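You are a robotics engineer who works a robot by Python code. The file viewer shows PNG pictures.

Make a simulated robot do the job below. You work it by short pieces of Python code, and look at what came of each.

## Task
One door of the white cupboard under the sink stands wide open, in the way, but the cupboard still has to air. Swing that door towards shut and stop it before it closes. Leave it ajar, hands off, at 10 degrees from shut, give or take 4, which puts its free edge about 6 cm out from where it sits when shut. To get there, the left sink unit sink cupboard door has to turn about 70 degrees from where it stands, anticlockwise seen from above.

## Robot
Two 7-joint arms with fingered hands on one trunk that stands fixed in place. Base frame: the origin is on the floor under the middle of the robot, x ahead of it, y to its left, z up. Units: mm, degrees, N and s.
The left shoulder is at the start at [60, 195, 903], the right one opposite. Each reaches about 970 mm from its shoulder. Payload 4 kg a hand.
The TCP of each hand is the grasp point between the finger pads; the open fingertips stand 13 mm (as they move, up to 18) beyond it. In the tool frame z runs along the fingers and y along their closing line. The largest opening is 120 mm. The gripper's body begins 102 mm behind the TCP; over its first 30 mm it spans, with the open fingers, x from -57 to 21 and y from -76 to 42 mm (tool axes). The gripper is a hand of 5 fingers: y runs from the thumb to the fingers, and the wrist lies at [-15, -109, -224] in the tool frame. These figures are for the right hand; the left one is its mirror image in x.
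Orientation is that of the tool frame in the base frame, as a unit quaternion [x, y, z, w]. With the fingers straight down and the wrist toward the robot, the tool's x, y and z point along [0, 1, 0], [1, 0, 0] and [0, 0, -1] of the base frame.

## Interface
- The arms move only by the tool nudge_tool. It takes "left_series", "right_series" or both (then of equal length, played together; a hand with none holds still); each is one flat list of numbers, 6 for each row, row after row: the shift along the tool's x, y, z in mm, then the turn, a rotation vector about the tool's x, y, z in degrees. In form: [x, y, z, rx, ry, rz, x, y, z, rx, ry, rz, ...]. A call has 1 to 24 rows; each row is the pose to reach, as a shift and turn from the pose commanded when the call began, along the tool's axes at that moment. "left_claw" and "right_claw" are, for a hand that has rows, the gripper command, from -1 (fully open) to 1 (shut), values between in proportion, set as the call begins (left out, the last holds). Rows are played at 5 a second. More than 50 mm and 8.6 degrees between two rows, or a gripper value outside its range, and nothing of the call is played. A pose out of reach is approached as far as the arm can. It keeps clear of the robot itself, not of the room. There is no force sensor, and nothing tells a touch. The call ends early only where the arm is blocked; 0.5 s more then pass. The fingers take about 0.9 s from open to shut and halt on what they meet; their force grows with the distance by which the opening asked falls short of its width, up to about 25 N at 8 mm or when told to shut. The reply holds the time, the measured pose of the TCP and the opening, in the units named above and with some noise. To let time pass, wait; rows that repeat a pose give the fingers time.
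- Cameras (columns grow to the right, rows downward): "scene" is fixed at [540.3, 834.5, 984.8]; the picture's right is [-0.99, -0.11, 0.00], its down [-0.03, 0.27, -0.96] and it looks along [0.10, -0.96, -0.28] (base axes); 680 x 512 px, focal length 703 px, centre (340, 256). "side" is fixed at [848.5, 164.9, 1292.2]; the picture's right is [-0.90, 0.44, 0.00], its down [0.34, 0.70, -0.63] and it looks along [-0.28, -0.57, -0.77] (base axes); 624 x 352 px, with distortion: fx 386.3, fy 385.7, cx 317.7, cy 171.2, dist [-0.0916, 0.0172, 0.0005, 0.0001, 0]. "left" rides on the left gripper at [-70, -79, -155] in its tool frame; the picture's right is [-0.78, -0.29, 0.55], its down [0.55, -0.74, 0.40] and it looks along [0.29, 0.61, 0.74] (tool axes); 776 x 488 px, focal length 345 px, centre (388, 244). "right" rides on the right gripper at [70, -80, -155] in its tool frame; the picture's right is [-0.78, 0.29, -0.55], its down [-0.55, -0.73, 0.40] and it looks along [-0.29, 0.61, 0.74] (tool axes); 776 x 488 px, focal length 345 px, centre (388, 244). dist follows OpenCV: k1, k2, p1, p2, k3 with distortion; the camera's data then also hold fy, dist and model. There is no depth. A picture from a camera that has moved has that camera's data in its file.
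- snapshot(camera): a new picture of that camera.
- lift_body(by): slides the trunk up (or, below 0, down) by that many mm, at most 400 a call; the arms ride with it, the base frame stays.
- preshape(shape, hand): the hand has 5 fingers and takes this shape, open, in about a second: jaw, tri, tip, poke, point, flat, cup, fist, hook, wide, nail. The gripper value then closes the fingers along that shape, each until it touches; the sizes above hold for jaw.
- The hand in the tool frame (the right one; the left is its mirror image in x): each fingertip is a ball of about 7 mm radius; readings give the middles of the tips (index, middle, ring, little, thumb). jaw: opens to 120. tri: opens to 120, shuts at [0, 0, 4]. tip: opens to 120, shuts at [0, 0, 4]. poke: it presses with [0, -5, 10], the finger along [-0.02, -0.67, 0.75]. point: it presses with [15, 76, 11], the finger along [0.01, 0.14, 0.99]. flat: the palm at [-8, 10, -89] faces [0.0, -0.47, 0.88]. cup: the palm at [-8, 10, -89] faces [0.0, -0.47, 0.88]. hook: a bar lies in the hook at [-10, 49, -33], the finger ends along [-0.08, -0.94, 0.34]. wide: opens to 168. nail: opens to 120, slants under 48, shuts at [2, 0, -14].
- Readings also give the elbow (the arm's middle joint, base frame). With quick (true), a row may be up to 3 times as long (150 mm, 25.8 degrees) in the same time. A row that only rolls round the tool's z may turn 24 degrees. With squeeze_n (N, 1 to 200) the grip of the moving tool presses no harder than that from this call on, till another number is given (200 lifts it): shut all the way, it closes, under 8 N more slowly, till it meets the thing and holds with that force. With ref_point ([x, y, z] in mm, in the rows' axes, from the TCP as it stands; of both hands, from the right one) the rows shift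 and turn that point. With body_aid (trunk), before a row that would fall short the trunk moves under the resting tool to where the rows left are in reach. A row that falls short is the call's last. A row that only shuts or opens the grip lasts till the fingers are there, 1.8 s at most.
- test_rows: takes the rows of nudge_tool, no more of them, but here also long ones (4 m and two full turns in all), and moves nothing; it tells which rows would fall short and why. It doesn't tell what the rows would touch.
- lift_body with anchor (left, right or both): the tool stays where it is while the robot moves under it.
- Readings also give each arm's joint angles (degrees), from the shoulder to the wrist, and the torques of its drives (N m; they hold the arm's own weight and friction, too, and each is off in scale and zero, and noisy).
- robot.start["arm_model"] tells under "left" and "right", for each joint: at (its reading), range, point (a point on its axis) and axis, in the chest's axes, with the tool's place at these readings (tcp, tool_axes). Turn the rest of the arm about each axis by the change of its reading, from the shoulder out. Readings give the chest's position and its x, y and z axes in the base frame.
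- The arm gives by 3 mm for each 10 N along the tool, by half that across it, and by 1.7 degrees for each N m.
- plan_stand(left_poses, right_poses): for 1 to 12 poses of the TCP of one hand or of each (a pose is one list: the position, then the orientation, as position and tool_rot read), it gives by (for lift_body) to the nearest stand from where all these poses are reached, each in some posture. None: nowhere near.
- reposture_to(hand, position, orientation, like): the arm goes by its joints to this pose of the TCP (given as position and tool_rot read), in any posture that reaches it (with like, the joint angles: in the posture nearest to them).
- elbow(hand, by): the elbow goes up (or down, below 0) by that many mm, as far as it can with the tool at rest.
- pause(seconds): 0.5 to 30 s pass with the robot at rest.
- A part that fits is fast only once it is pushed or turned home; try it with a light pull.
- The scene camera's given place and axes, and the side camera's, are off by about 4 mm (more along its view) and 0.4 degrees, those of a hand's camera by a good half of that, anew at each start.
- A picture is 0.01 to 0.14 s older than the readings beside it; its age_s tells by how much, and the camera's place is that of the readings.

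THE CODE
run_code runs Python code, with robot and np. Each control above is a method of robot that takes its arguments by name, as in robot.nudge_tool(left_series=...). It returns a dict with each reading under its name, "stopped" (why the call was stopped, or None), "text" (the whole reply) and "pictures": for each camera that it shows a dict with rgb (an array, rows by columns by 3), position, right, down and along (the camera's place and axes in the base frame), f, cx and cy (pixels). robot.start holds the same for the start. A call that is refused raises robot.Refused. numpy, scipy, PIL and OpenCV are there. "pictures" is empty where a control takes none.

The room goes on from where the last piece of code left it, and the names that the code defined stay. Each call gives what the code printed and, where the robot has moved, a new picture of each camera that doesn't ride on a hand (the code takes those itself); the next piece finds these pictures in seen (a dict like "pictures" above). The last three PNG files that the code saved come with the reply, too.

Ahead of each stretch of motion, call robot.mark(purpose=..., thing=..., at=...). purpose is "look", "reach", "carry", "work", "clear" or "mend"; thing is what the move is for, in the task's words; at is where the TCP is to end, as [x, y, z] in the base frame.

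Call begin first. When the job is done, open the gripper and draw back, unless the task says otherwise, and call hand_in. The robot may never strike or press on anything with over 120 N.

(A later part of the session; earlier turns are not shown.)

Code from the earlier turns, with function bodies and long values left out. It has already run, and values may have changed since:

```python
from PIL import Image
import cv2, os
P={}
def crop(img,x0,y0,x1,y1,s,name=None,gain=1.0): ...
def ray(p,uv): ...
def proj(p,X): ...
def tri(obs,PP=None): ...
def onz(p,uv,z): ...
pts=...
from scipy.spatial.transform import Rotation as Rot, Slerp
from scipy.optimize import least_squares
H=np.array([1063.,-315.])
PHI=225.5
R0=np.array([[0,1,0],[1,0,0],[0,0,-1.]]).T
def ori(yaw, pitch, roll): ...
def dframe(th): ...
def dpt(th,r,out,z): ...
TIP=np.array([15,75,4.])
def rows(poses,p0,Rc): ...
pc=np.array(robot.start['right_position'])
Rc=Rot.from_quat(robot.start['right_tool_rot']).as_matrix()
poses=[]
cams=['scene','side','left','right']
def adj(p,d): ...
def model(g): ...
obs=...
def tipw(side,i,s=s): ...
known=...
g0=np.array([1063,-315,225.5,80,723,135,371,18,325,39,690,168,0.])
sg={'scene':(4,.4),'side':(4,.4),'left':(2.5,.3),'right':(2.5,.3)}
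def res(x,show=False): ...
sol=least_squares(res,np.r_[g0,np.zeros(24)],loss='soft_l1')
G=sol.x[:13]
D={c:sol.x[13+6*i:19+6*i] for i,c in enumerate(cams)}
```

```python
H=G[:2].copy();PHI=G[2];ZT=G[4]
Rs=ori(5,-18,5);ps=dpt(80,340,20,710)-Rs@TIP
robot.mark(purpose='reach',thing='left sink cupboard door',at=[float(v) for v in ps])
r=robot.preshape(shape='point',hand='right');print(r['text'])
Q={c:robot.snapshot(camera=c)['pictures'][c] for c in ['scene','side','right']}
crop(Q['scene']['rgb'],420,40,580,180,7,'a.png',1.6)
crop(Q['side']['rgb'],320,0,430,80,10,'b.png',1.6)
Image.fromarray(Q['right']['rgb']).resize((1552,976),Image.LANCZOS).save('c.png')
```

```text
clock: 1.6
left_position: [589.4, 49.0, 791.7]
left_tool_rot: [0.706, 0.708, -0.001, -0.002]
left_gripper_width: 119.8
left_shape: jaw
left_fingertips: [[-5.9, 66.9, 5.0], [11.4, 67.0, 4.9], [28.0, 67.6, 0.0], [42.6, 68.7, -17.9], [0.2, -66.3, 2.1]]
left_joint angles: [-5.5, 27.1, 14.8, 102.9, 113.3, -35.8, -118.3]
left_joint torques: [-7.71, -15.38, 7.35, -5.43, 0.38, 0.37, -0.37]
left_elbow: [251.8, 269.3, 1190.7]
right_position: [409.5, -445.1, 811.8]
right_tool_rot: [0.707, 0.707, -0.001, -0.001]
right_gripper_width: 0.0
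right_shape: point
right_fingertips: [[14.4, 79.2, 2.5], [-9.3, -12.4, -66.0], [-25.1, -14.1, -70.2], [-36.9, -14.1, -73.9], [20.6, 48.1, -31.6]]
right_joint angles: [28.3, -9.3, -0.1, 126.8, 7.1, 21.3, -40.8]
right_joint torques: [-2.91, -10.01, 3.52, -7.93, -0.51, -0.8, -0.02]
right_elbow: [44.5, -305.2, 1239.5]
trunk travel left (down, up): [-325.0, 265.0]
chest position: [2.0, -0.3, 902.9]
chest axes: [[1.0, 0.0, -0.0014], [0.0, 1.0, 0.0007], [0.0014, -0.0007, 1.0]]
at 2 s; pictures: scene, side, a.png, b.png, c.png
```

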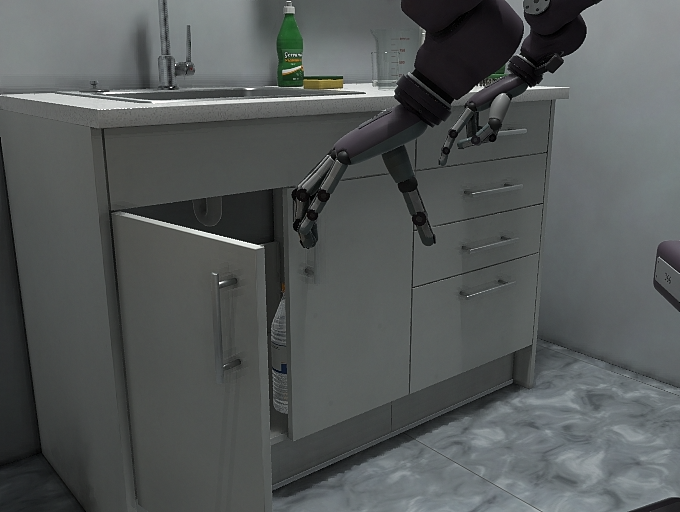

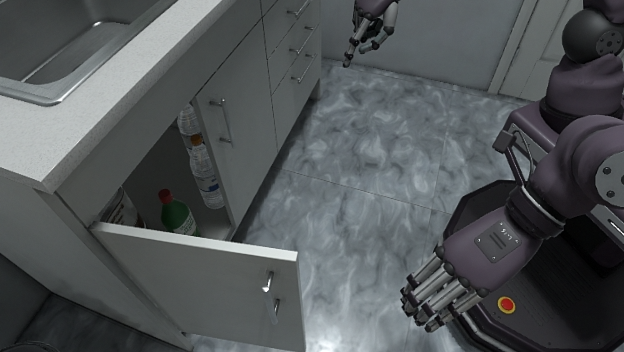

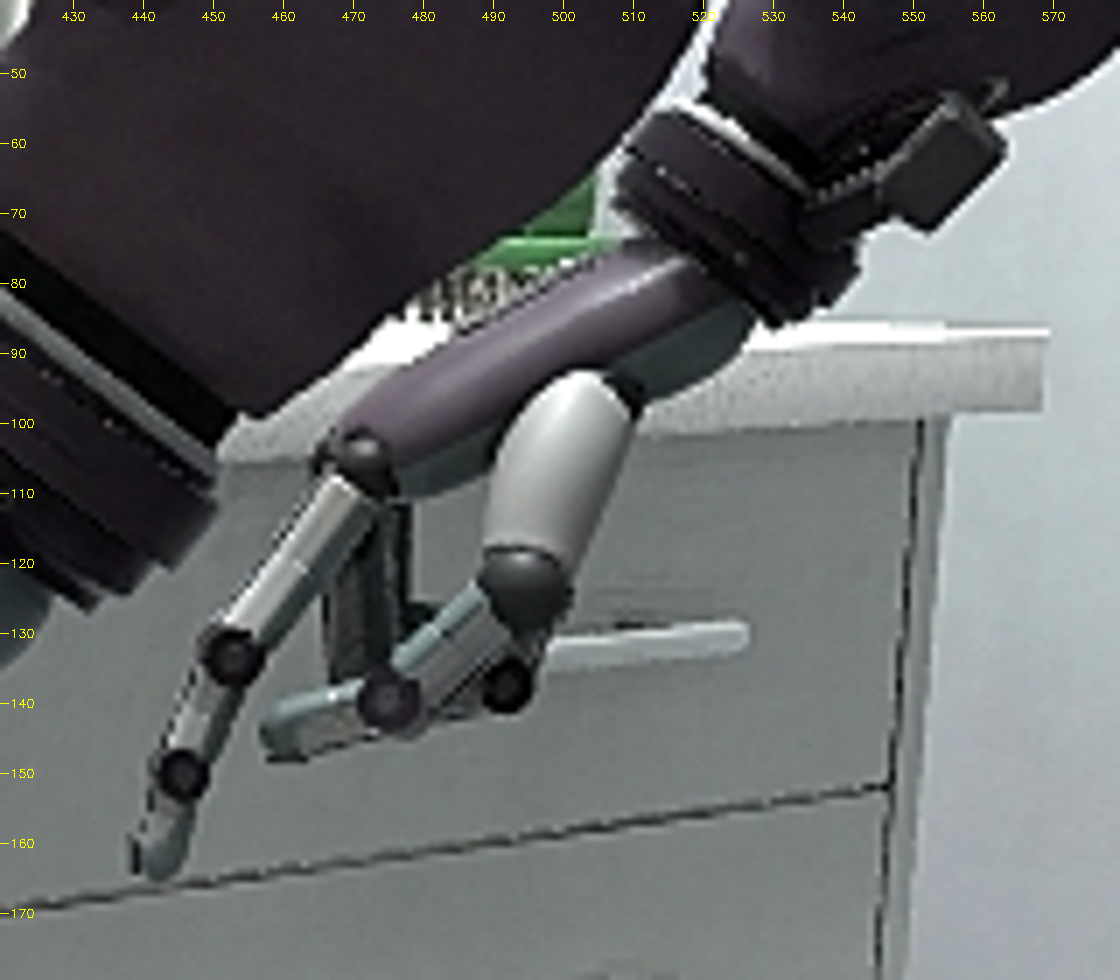

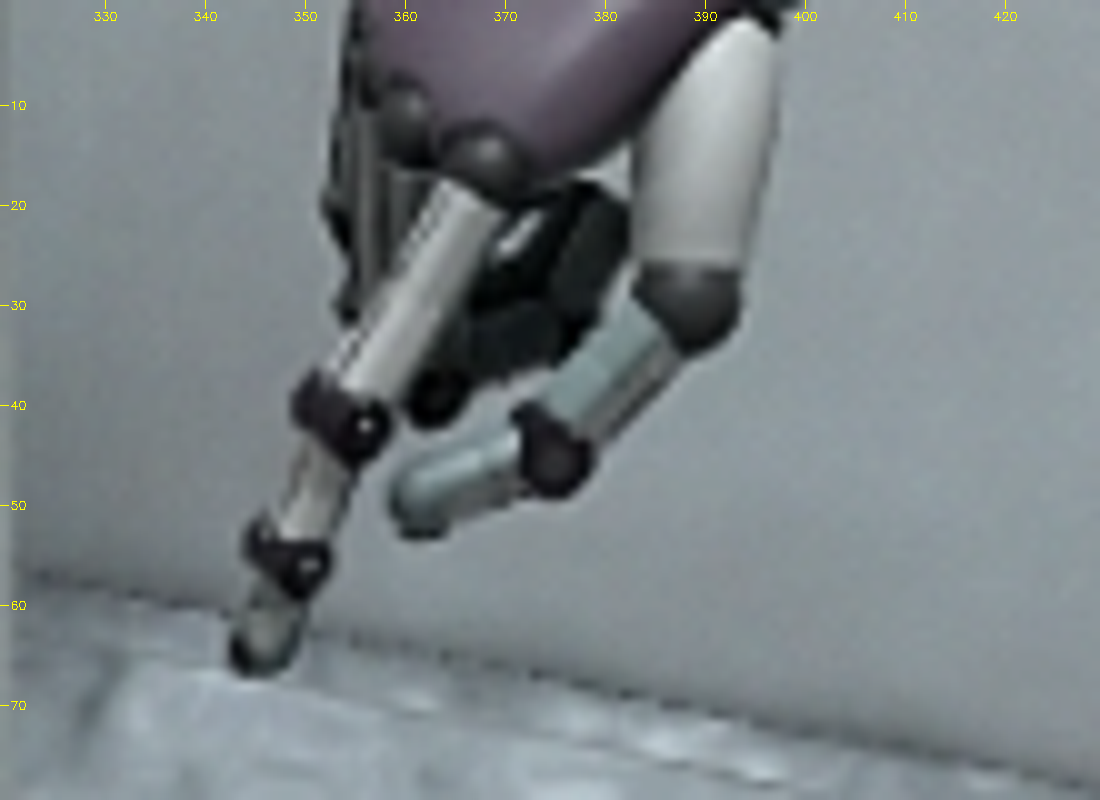

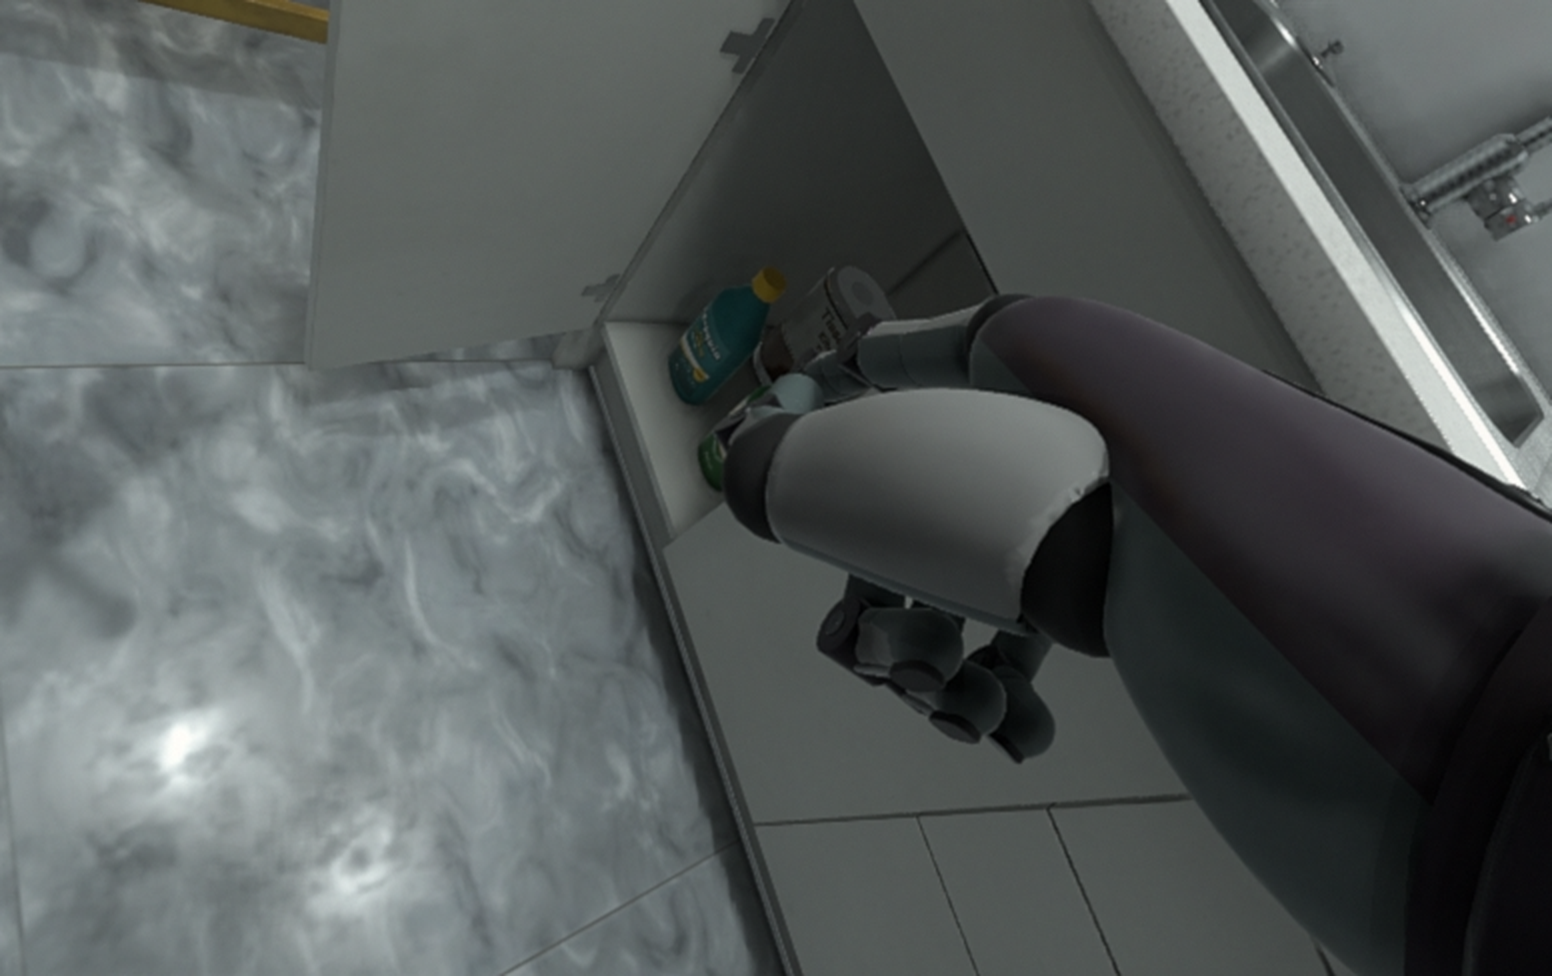

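```python
TIP=np.array([14.4,79.2,2.5])
SP={'tip':(14.4,79.2,2.5,7),'idip':(14,74,-20,9),'ipip':(13,63,-52,10),'imcp':(12,33,-100,13),
'mmcp':(-9,36,-100,13),'mpip':(-9,34,-38,10),'mdip':(-9,0,-38,10),'rpip':(-27,31,-42,10),'rdip':(-26,-2,-42,10),'lmcp':(-46,25,-108,13),'lpip':(-44,24,-50,10),'ldip':(-40,-3,-48,10),
'ttip':(20.6,48,-31.6,9),'tip_':(22,22,-38,11),'tmcp':(22,-10,-68,14),'palm':(-15,-10,-120,40),'fl':(-15,-60,-160,50),'wr':(-15,-109,-224,65),'cam':(70,-80,-155,28)}
def boxd(q,lo,hi):
    d=np.maximum(np.array(lo)-q,q-np.array(hi));return np.linalg.norm(np.maximum(d,0))+min(d.max(),0)
def loc(X,th):
    u,n=dframe(th);v=X-np.array([H[0],H[1],0]);return np.array([v@u,v@n,X[2]])
pl=np.array(r['left_position']);Rl=Rot.from_quat(r['left_tool_rot']).as_matrix()
LS=[(pl+Rl@np.array(x[:3]),x[3]) for x in [(-6,67,5,9),(-6,75,-40,12),(-10,35,-100,14),(0,-67,2,9),(0,-45,-60,14),(15,-10,-120,42),(15,-60,-160,50),(15,-109,-224,65),(-70,-79,-155,28)]]
def clear(p,R,th,skip=()):
    best={}
    for k,s in SP.items():
        X=p+R@np.array(s[:3]);q=loc(X,th);f=loc(X,0)
        ds={'door':boxd(q,(0,-18,150),(366,0,ZT)),'handle':boxd(q,(315,0,525),(328,45,696)),
            'front':boxd(f,(-20,-600,0),(1300,0,870)),'top':boxd(f,(-40,-600,865),(1300,25,905)),'h2':boxd(f,(405,0,525),(422,45,696)),
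            'left':min(np.linalg.norm(X-c)-rr for c,rr in LS)}
        for n_,d in ds.items():
            if n_=='door' and k in skip: continue
            d-=s[3]
            if n_ not in best or d<best[n_][0]:best[n_]=(round(d),k)
    return best
def oth(th):
    s=(80-th)/70
    return ori(5-38*s,-18+8*s+14*s*s,5+22*s-15*s*s)
RC,ZC=340,711
pc=np.array(r['right_position']);Rc=Rot.from_quat(r['right_tool_rot']).as_matrix()
t0=pc+Rc@TIP;t3=dpt(80,RC+2,22,ZC)
B=[t0,t0+(t3-t0)*[.5,.5,0],dpt(80,RC+2,30,835),t3]
def bez(B,s):return (1-s)**3*B[0]+3*s*(1-s)**2*B[1]+3*s*s*(1-s)*B[2]+s**3*B[3]
ss=np.linspace(0,1,400);C=np.array([bez(B,s) for s in ss]);Ls=np.r_[0,np.cumsum(np.linalg.norm(np.diff(C,axis=0),axis=1))]
N=19;sl=Slerp([0,1],Rot.from_matrix([Rc,oth(80)]))
appr=[]
for i in range(1,N+1):
    x=i/N;e=x*x*(3-2*x);e=1-(1-e)**1.15;s=np.interp(e*Ls[-1],Ls,ss)
    R=sl(min(1,e*1.1)).as_matrix();p=bez(B,s)-R@TIP
    print(i,bez(B,s).round(),round(np.linalg.norm(p-(appr[-1][0] if appr else pc))),clear(p,R,80));appr.append((p,R))
push=[]
for th in range(80,9,-10):
    R=oth(th);p=dpt(th,RC,7,ZC)-R@TIP;push.append((p,R));print(th,clear(p,R,th,('tip','idip','ipip')),clear(p,R,th,('tip',))['door'])
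print(robot.test_rows(right_series=rows(appr[1::2]+appr[-1:]+push,pc,Rc))['text'])
```

```text
1 [ 492. -427.  809.] 5 {'door': (404, 'tip'), 'handle': (434, 'tip'), 'front': (303, 'lmcp'), 'top': (275, 'lmcp'), 'h2': (294, 'tip'), 'left': (337, 'cam')}
2 [ 501. -418.  809.] 13 {'door': (391, 'tip'), 'handle': (421, 'tip'), 'front': (304, 'lmcp'), 'top': (275, 'lmcp'), 'h2': (292, 'tip'), 'left': (324, 'cam')}
3 [ 514. -402.  809.] 21 {'door': (371, 'tip'), 'handle': (402, 'tip'), 'front': (304, 'lmcp'), 'top': (275, 'lmcp'), 'h2': (291, 'tip'), 'left': (303, 'cam')}
4 [ 532. -382.  810.] 27 {'door': (345, 'tip'), 'handle': (376, 'tip'), 'front': (304, 'lmcp'), 'top': (275, 'lmcp'), 'h2': (291, 'tip'), 'left': (277, 'cam')}
5 [ 554. -358.  810.] 32 {'door': (314, 'tip'), 'handle': (346, 'tip'), 'front': (305, 'lmcp'), 'top': (276, 'lmcp'), 'h2': (293, 'tip'), 'left': (245, 'cam')}
6 [ 578. -332.  811.] 36 {'door': (279, 'tip'), 'handle': (312, 'tip'), 'front': (305, 'lmcp'), 'top': (276, 'lmcp'), 'h2': (299, 'tip'), 'left': (211, 'cam')}
7 [ 604. -303.  811.] 39 {'door': (242, 'tip'), 'handle': (276, 'tip'), 'front': (306, 'lmcp'), 'top': (276, 'lmcp'), 'h2': (310, 'tip'), 'left': (176, 'cam')}
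8 [ 631. -272.  811.] 41 {'door': (204, 'tip'), 'handle': (240, 'tip'), 'front': (306, 'lmcp'), 'top': (277, 'lmcp'), 'h2': (322, 'lpip'), 'left': (141, 'cam')}
9 [ 659. -242.  810.] 41 {'door': (167, 'tip'), 'handle': (204, 'tip'), 'front': (307, 'lmcp'), 'top': (277, 'lmcp'), 'h2': (333, 'lpip'), 'left': (111, 'cam')}
10 [ 686. -211.  808.] 41 {'door': (131, 'tip'), 'handle': (169, 'tip'), 'front': (307, 'lmcp'), 'top': (277, 'lmcp'), 'h2': (349, 'lpip'), 'left': (89, 'cam')}
11 [ 712. -182.  804.] 39 {'door': (97, 'tip'), 'handle': (138, 'tip'), 'front': (306, 'lmcp'), 'top': (277, 'lmcp'), 'h2': (366, 'lpip'), 'left': (78, 'cam')}
12 [ 737. -155.  797.] 37 {'door': (69, 'tip'), 'handle': (111, 'tip'), 'front': (305, 'lmcp'), 'top': (277, 'lmcp'), 'h2': (384, 'lpip'), 'left': (78, 'cam')}
13 [ 758. -131.  785.] 33 {'door': (48, 'tip'), 'handle': (88, 'tip'), 'front': (304, 'lmcp'), 'top': (276, 'lmcp'), 'h2': (400, 'lpip'), 'left': (87, 'cam')}
14 [ 775. -113.  770.] 29 {'door': (31, 'tip'), 'handle': (69, 'tip'), 'front': (302, 'lmcp'), 'top': (276, 'lmcp'), 'h2': (412, 'lpip'), 'left': (78, 'cam')}
15 [ 785. -102.  751.] 24 {'door': (17, 'tip'), 'handle': (50, 'tip'), 'front': (301, 'lmcp'), 'top': (276, 'lmcp'), 'h2': (417, 'lpip'), 'left': (65, 'cam')}
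16 [789. -97. 733.] 19 {'door': (14, 'tip'), 'handle': (33, 'tip'), 'front': (301, 'lmcp'), 'top': (276, 'lmcp'), 'h2': (417, 'lpip'), 'left': (56, 'cam')}
17 [790. -96. 720.] 13 {'door': (15, 'tip'), 'handle': (21, 'tip'), 'front': (301, 'lmcp'), 'top': (276, 'lmcp'), 'h2': (415, 'lpip'), 'left': (52, 'cam')}
18 [790. -96. 713.] 7 {'door': (15, 'tip'), 'handle': (15, 'tip'), 'front': (301, 'lmcp'), 'top': (277, 'lmcp'), 'h2': (413, 'lpip'), 'left': (50, 'cam')}
19 [790. -96. 711.] 2 {'door': (15, 'tip'), 'handle': (14, 'tip'), 'front': (301, 'lmcp'), 'top': (277, 'lmcp'), 'h2': (413, 'lpip'), 'left': (50, 'cam')}
80 {'handle': (12, 'tip'), 'front': (296, 'lmcp'), 'top': (273, 'lmcp'), 'h2': (399, 'lpip'), 'left': (57, 'cam'), 'door': (12, 'ttip')} (1, 'idip')
70 {'handle': (12, 'tip'), 'front': (293, 'lmcp'), 'top': (269, 'lmcp'), 'h2': (358, 'lpip'), 'left': (76, 'cam'), 'door': (13, 'ttip')} (1, 'idip')
60 {'handle': (12, 'tip'), 'front': (280, 'lmcp'), 'top': (256, 'lmcp'), 'h2': (314, 'lpip'), 'left': (100, 'wr'), 'door': (16, 'ttip')} (2, 'idip')
50 {'handle': (12, 'tip'), 'front': (257, 'lmcp'), 'top': (234, 'lmcp'), 'h2': (270, 'lpip'), 'left': (125, 'wr'), 'door': (20, 'ttip')} (3, 'idip')
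40 {'handle': (12, 'tip'), 'front': (217, 'tip'), 'top': (204, 'lmcp'), 'h2': (224, 'lpip'), 'left': (160, 'wr'), 'door': (25, 'ttip')} (3, 'idip')
30 {'handle': (12, 'tip'), 'front': (169, 'tip'), 'top': (168, 'lmcp'), 'h2': (167, 'tip'), 'left': (199, 'wr'), 'door': (28, 'mpip')} (4, 'idip')
20 {'handle': (12, 'tip'), 'front': (116, 'tip'), 'top': (128, 'lmcp'), 'h2': (111, 'tip'), 'left': (238, 'wr'), 'door': (32, 'ttip')} (5, 'idip')
10 {'handle': (12, 'tip'), 'front': (59, 'tip'), 'top': (88, 'lmcp'), 'h2': (69, 'tip'), 'left': (276, 'wr'), 'door': (35, 'ttip')} (6, 'idip')
every row is in reach
right fingertips at the last pose, as now bent (base frame): [[776.0, -499.0, 713.0], [689.0, -455.0, 778.0], [680.0, -465.0, 786.0], [673.0, -475.0, 791.0], [754.0, -471.0, 741.0]]
at 2 s; pictures: scene, side
```

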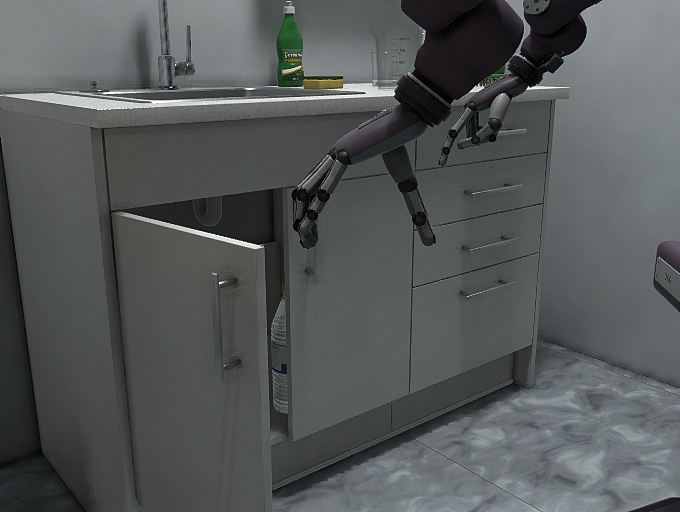

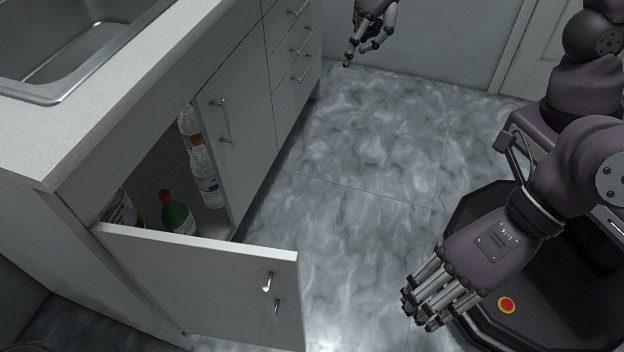

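```python
def oth(th):
    s=(80-th)/70
    return ori(5-38*s,-18+8*s+14*s*s,2+26*s-16*s*s)
RC=342
t3=dpt(80,RC+1,22,ZC)
B=[t0,t0+(t3-t0)*[.5,.5,0],dpt(80,RC+2,42,850),t3]
C=np.array([bez(B,s) for s in ss]);Ls=np.r_[0,np.cumsum(np.linalg.norm(np.diff(C,axis=0),axis=1))]
sl=Slerp([0,1],Rot.from_matrix([Rc,oth(80)]));appr=[]
for i in range(1,N+1):
    x=i/N;e=x*x*(3-2*x);e=1-(1-e)**1.15;s=np.interp(e*Ls[-1],Ls,ss)
    R=sl(min(1,e*1.1)).as_matrix();appr.append((bez(B,s)-R@TIP,R))
mn={k:min(clear(p,R,80)[k] for p,R in appr) for k in ['door','handle','left']};print(mn)
assert mn['door'][0]>=13 and mn['left'][0]>45
def state(r):
    p=np.array(r['right_position']);R=Rot.from_quat(r['right_tool_rot']).as_matrix()
    return p,R,p+R@np.array(r['right_fingertips'][0])
robot.mark(purpose='reach',thing='left sink cupboard door',at=[float(v) for v in appr[-1][0]])
r=robot.nudge_tool(right_series=rows(appr,pc,Rc));print(r['text'])
pc,Rc=appr[-1]
p,R,t=state(r);print(p-pc,Rot.from_matrix(Rc.T@R).as_rotvec(degrees=True),'tip',t,loc(t,80))
Q={c:robot.snapshot(camera=c)['pictures'][c] for c in cams}
for c in cams:print(c,proj(adj(Q[c],D[c]),t))
crop(Q['scene']['rgb'],160,150,320,300,6,'a.png',1.4)
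crop(Q['side']['rgb'],220,170,380,330,6,'b.png',1.3)
Image.fromarray(Q['left']['rgb']).resize((1552,976),Image.LANCZOS).save('c.png')
```

```text
{'door': (15, 'idip'), 'handle': (14, 'tip'), 'left': (58, 'cam')}
clock: 6.5
left_position: [589.4, 49.2, 791.9]
left_tool_rot: [0.706, 0.708, -0.001, -0.002]
left_gripper_width: 119.8
left_shape: jaw
left_fingertips: [[-5.9, 66.9, 5.0], [11.4, 67.0, 4.9], [28.0, 67.6, 0.0], [42.6, 68.7, -17.9], [0.2, -66.3, 2.1]]
left_joint angles: [-5.6, 26.9, 14.9, 103.0, 113.4, -35.9, -118.2]
left_joint torques: [-7.63, -15.47, 7.33, -5.23, 0.4, 0.35, -0.32]
left_elbow: [249.9, 272.1, 1190.4]
right_position: [716.4, -115.2, 739.9]
right_tool_rot: [0.67, 0.726, -0.126, -0.092]
right_gripper_width: 114.0
right_shape: point
right_fingertips: [[15.8, 74.5, 4.2], [-9.7, -11.3, -69.0], [-24.3, -13.1, -74.4], [-35.7, -11.0, -79.6], [20.4, 46.0, -31.1]]
right_joint angles: [4.8, 51.0, 28.4, 79.4, -60.4, 53.2, 40.8]
right_joint torques: [-8.21, -22.74, 7.1, -6.67, -1.18, -0.49, 0.05]
right_elbow: [353.9, -267.2, 1084.7]
right joints allow a turn about the tool's z of: [70.0, -70.0]
trunk travel left (down, up): [-325.0, 265.0]
chest position: [2.0, 0.3, 902.7]
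chest axes: [[1.0, 0.0, -0.0025], [0.0, 1.0, 0.0001], [0.0025, -0.0001, 1.0]]
[-0.11624047  0.11479892  1.56201739] [-0.15895883  0.00842102  0.09039746] tip [784.5053795  -94.44808281 712.54044562] [347.73541562  19.86045617 712.54044562]
scene [235.80518069 262.27943868]
side [282.29621736 276.20192546]
left [501.05847747  78.935787  ]
right [389.52832752 210.0191881 ]
at 6 s; pictures: scene, side, a.png, b.png, c.png
```

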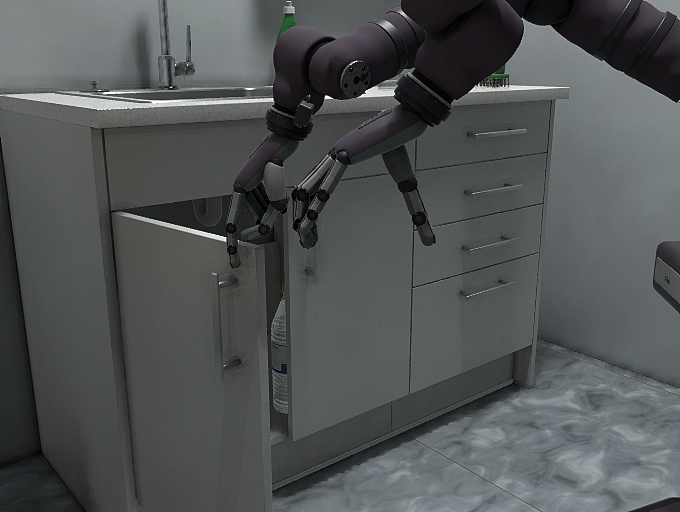

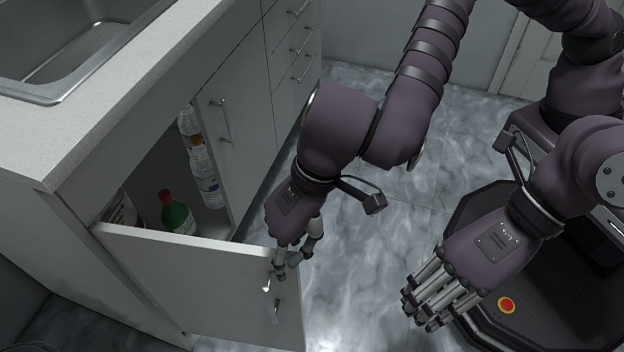

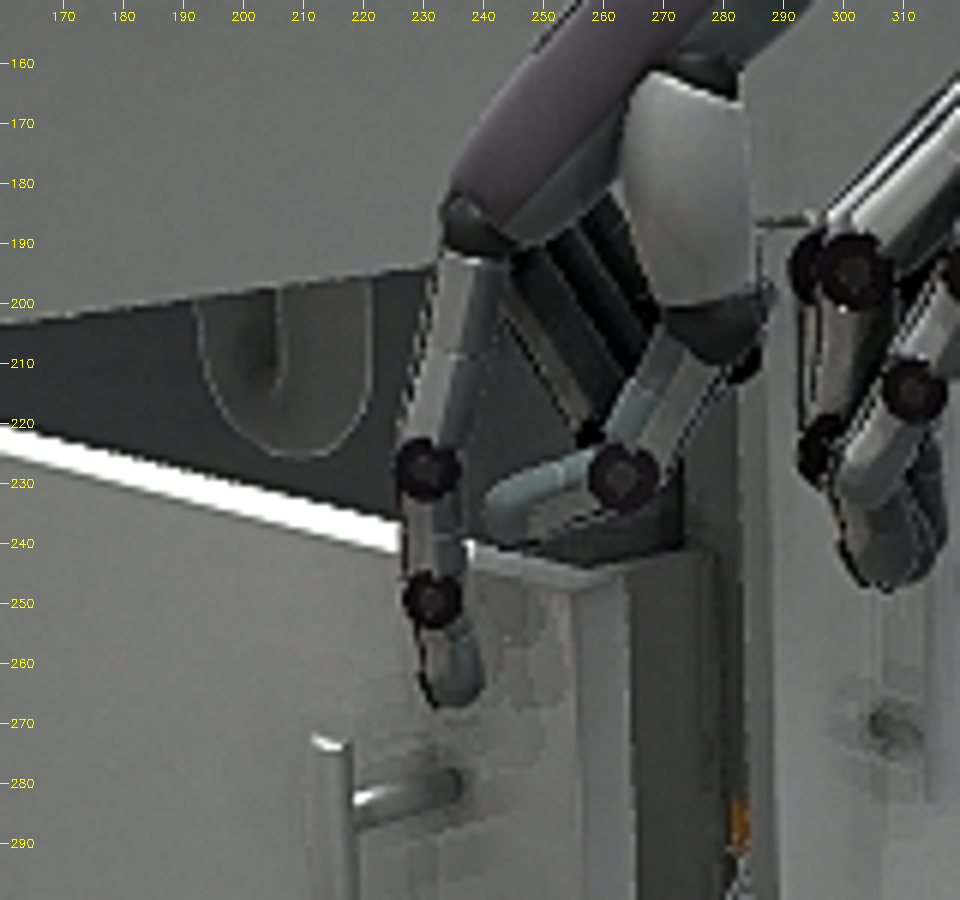

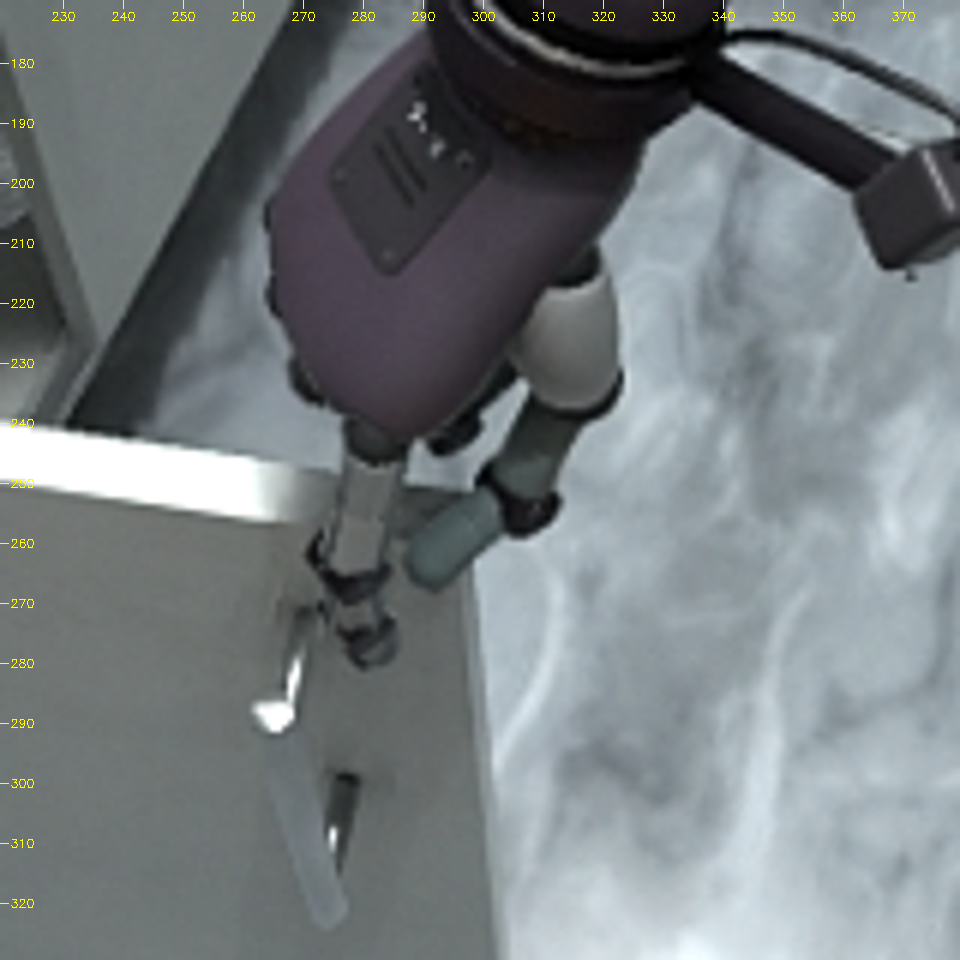

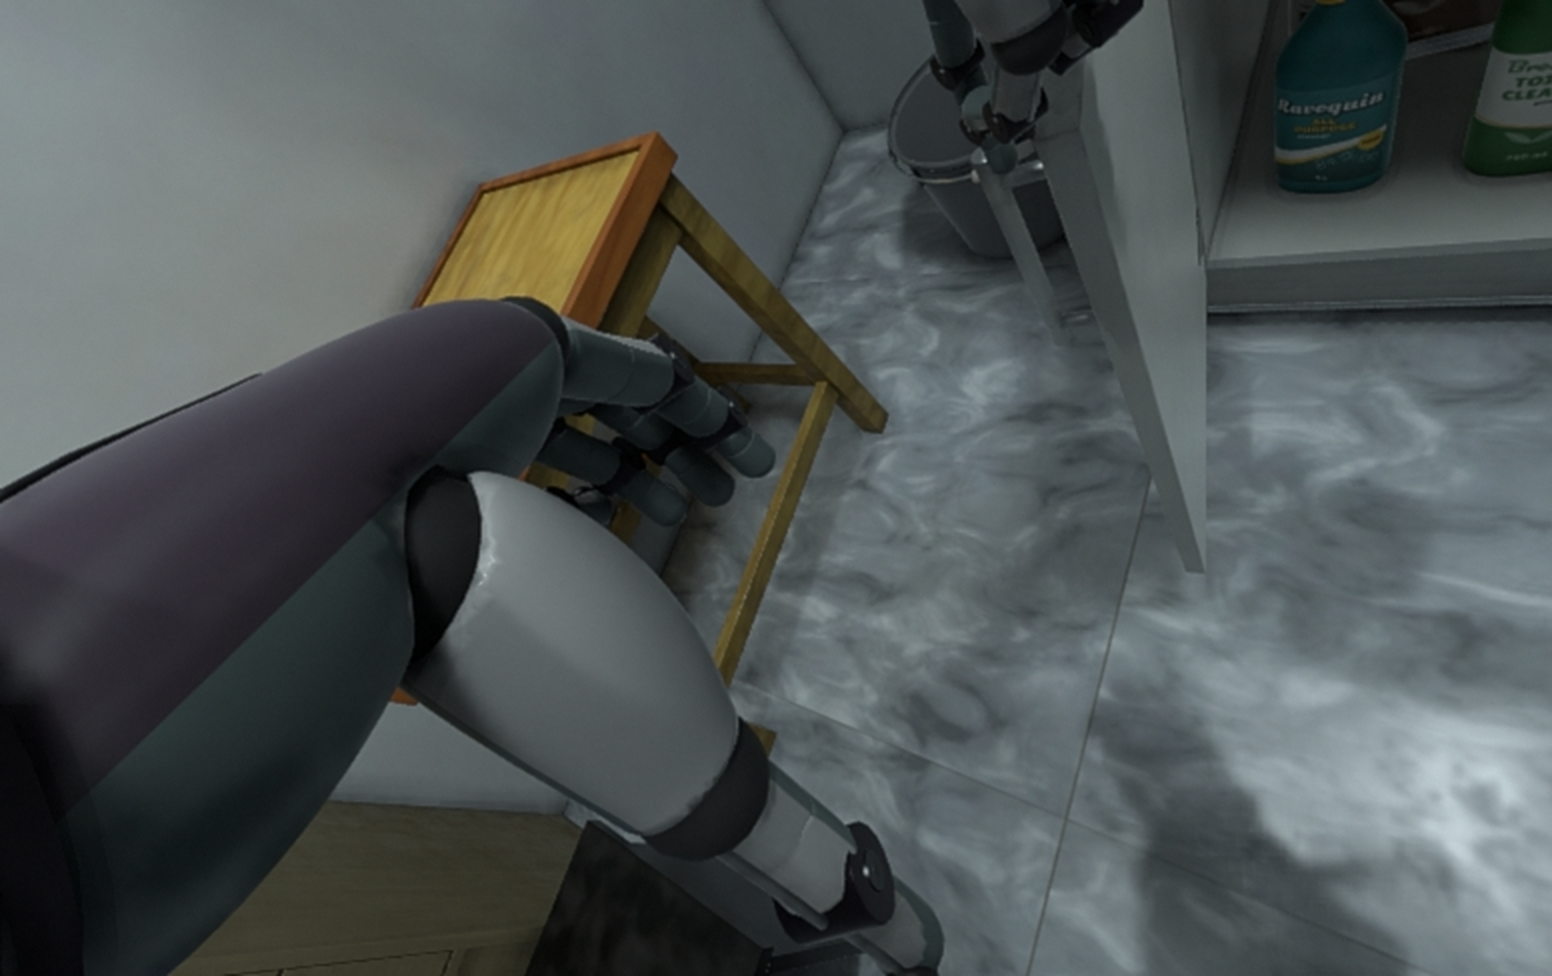

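```python
TIP=np.array([15.6,74.8,4.1])
q=loc(pc+Rc@TIP,80);print(q)
th0=80+np.degrees((q[1]-7)/q[0]);th1=22
N=24;push=[]
for i in range(1,N+1):
    x=i/N;e=x*x*(3-2*x);th=th0+(th1-th0)*e
    R=oth(80+(th1-80)*e);rr=q[0]+(RC-q[0])*min(1,e*6)
    push.append((dpt(th,rr,7,ZC)-R@TIP,R))
robot.mark(purpose='work',thing='left sink cupboard door',at=[float(v) for v in push[-1][0]])
r=robot.nudge_tool(right_series=rows(push,pc,Rc));print(r['text'])
pc,Rc=push[-1]
p,R,t=state(r);print(p-pc,Rot.from_matrix(Rc.T@R).as_rotvec(degrees=True),'tip',t,loc(t,th1))
Q={c:robot.snapshot(camera=c)['pictures'][c] for c in cams}
def overlay(c,ths,box,s,name,gain=1.4):
    a=crop(Q[c]['rgb'],*box,s,None,gain);p=adj(Q[c],D[c])
    for th,col in ths:
        for X in [dpt(th,366.2,0,ZT),dpt(th,366.2,-17.5,ZT),dpt(th,366.2,0,G[5]),dpt(th,G[8],G[9],G[10]),dpt(th,180,0,ZT),dpt(th,0,0,ZT)]:
            u=(proj(p,X)-box[:2]+.5)*s;cv2.circle(a,(int(u[0]),int(u[1])),3,col,-1)
    Image.fromarray(a).save(name)
overlay('scene',[(22,(255,0,0))],(90,130,390,490),3,'a.png')
overlay('side',[(22,(255,0,0))],(70,60,320,340),4,'b.png')
Image.fromarray(Q['right']['rgb']).resize((1552,976),Image.LANCZOS).save('c.png')
```

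```text
[347.3505016   19.90438484 710.79620365]
clock: 12.6
left_position: [589.4, 48.8, 791.8]
left_tool_rot: [0.706, 0.708, -0.001, -0.002]
left_gripper_width: 119.8
left_shape: jaw
left_fingertips: [[-5.9, 66.9, 5.0], [11.4, 67.0, 4.9], [28.0, 67.6, 0.0], [42.6, 68.7, -17.9], [0.2, -66.3, 2.1]]
left_joint angles: [-5.6, 27.0, 14.8, 103.0, 113.3, -35.9, -118.2]
left_joint torques: [-7.79, -15.7, 7.25, -5.38, 0.35, 0.35, -0.32]
left_elbow: [249.9, 272.1, 1190.4]
right_position: [667.7, -416.2, 721.5]
right_tool_rot: [0.845, 0.522, -0.101, 0.045]
right_gripper_width: 114.0
right_shape: point
right_fingertips: [[15.8, 74.5, 4.2], [-9.7, -11.3, -69.0], [-24.3, -13.1, -74.4], [-35.7, -11.0, -79.6], [20.4, 46.0, -31.1]]
right_joint angles: [16.3, 33.0, 4.7, 103.0, -90.7, 35.5, 79.8]
right_joint torques: [-7.17, -20.22, 4.72, -7.11, -1.04, 0.21, 0.05]
right_elbow: [275.7, -347.0, 1139.4]
right joints allow a turn about the tool's z of: [110.0, -120.0]
trunk travel left (down, up): [-325.0, 265.0]
chest position: [1.7, -0.1, 903.0]
chest axes: [[1.0, 0.0, -0.0023], [0.0, 1.0, 0.0006], [0.0023, -0.0006, 1.0]]
[0.44465785 0.22957314 0.86564294] [-0.05104239 -0.03263115 -0.08479328] tip [ 740.51931644 -436.69729838  711.76665972] [341.48668863   7.47240074 711.76665972]
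at 13 s; pictures: scene, side, a.png, b.png, c.png
```

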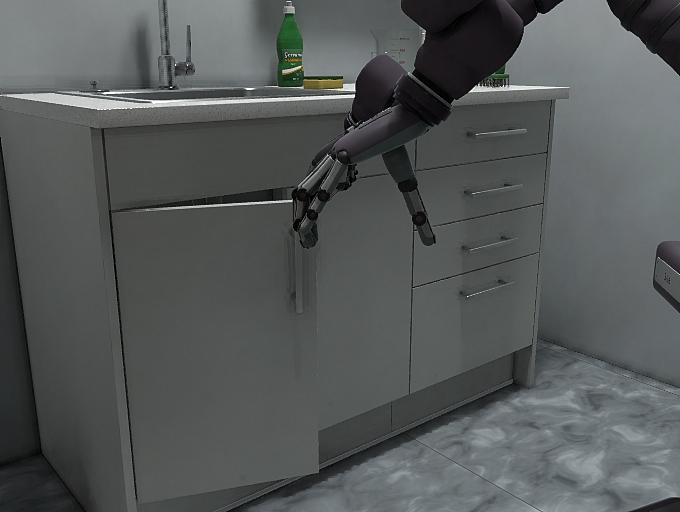

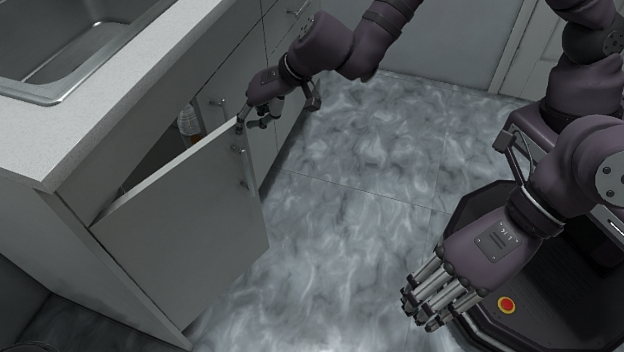

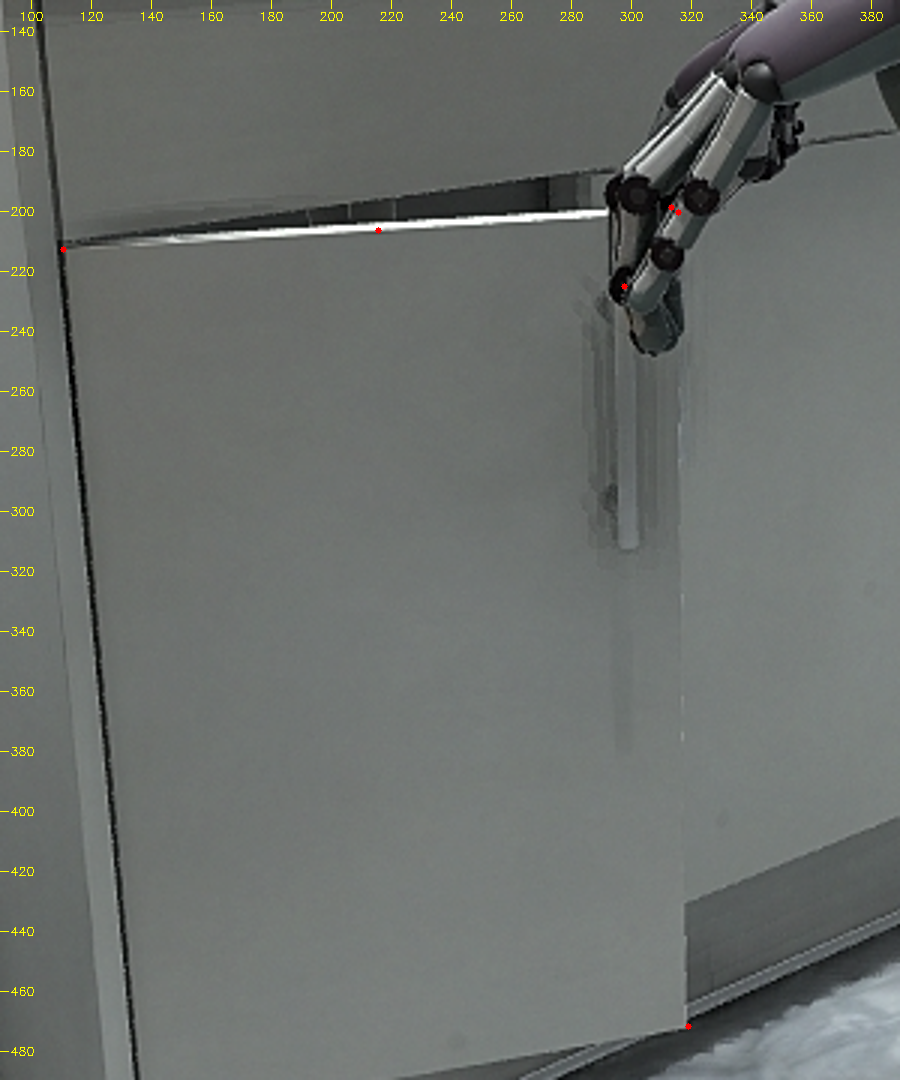

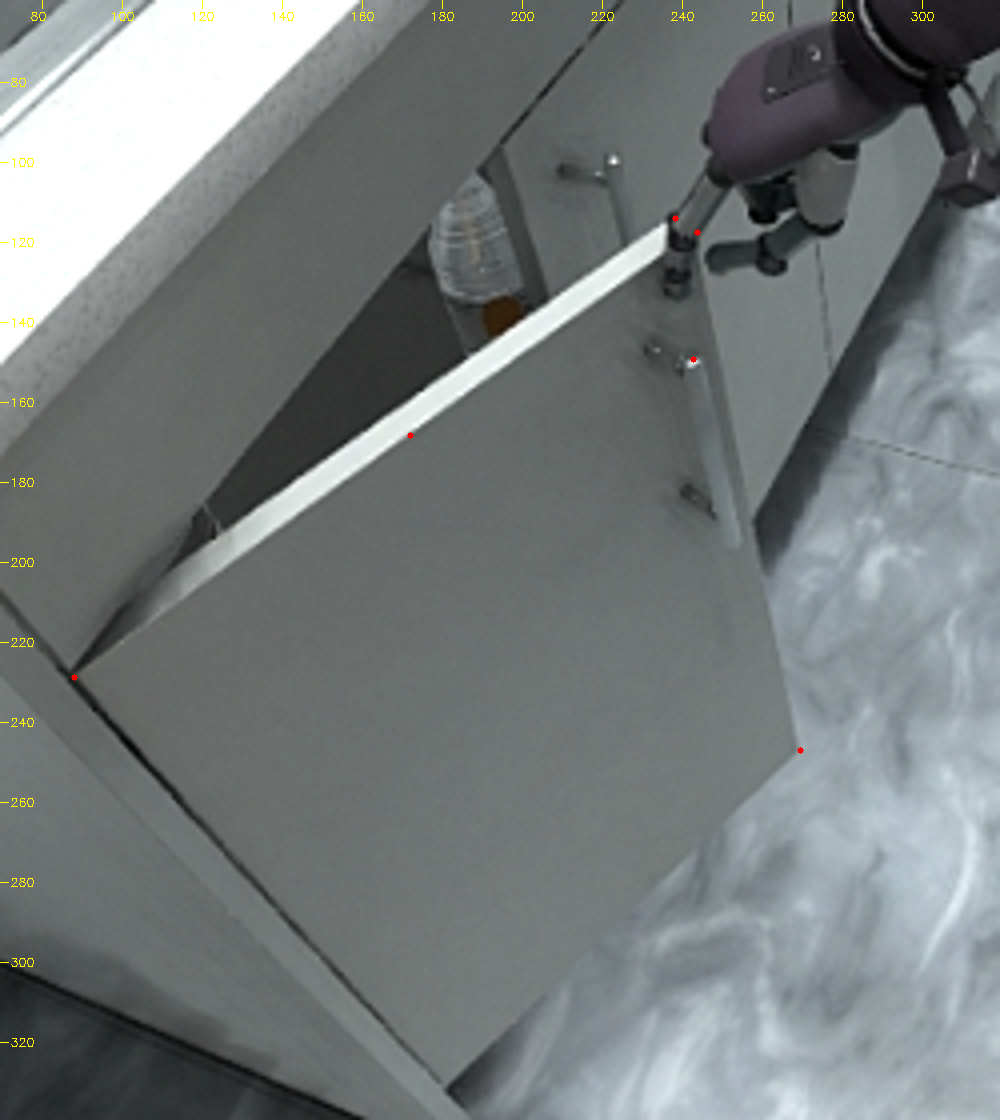

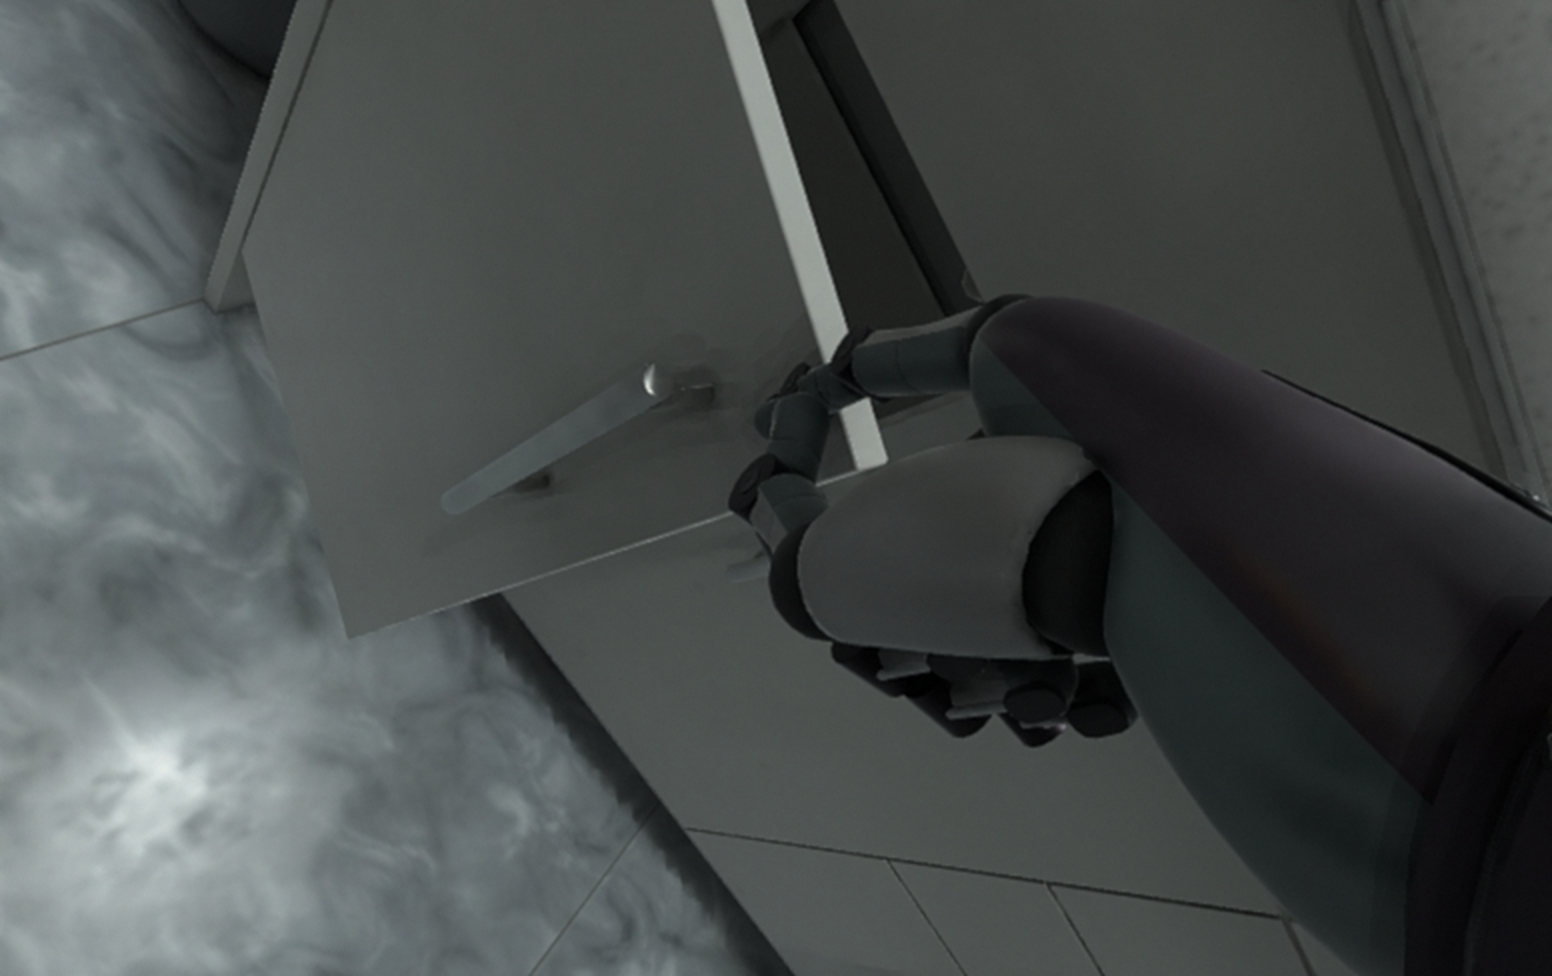

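```python
th0,th1=22,10.1
N=11;push=[]
for i in range(1,N+1):
    x=i/N;e=x*x*(3-2*x);th=th0+(th1-th0)*e;R=oth(th)
    push.append((dpt(th,RC,7,ZC)-R@TIP,R))
robot.mark(purpose='work',thing='left sink cupboard door',at=[float(v) for v in push[-1][0]])
r=robot.nudge_tool(right_series=rows(push,pc,Rc));print(r['stopped'],r['right_position'],r['right_fingertips'],r['right_elbow'])
pc,Rc=push[-1]
p,R,t=state(r);print(p-pc,'tip',t,loc(t,th1))
Q={c:robot.snapshot(camera=c)['pictures'][c] for c in cams}
M3=[(6,(0,120,255)),(10,(255,0,0)),(14,(0,255,0))]
overlay('scene',M3,(90,130,390,490),3,'a.png')
overlay('side',M3,(70,60,320,340),4,'b.png')
Image.fromarray(Q['right']['rgb']).resize((1552,976),Image.LANCZOS).save('c.png')
```

```text
None [701.3, -471.4, 713.8] [[15.8, 74.5, 4.2], [-9.7, -11.3, -69.0], [-24.3, -13.1, -74.4], [-35.7, -11.0, -79.6], [20.4, 46.0, -31.1]] [293.2, -355.3, 1118.2]
[-0.6709631   0.94999721  0.59166967] tip [ 772.41566964 -498.86327194  711.37920971] [341.97810531   8.48787142 711.37920971]
at 15 s; pictures: scene, side, a.png, b.png, c.png
```

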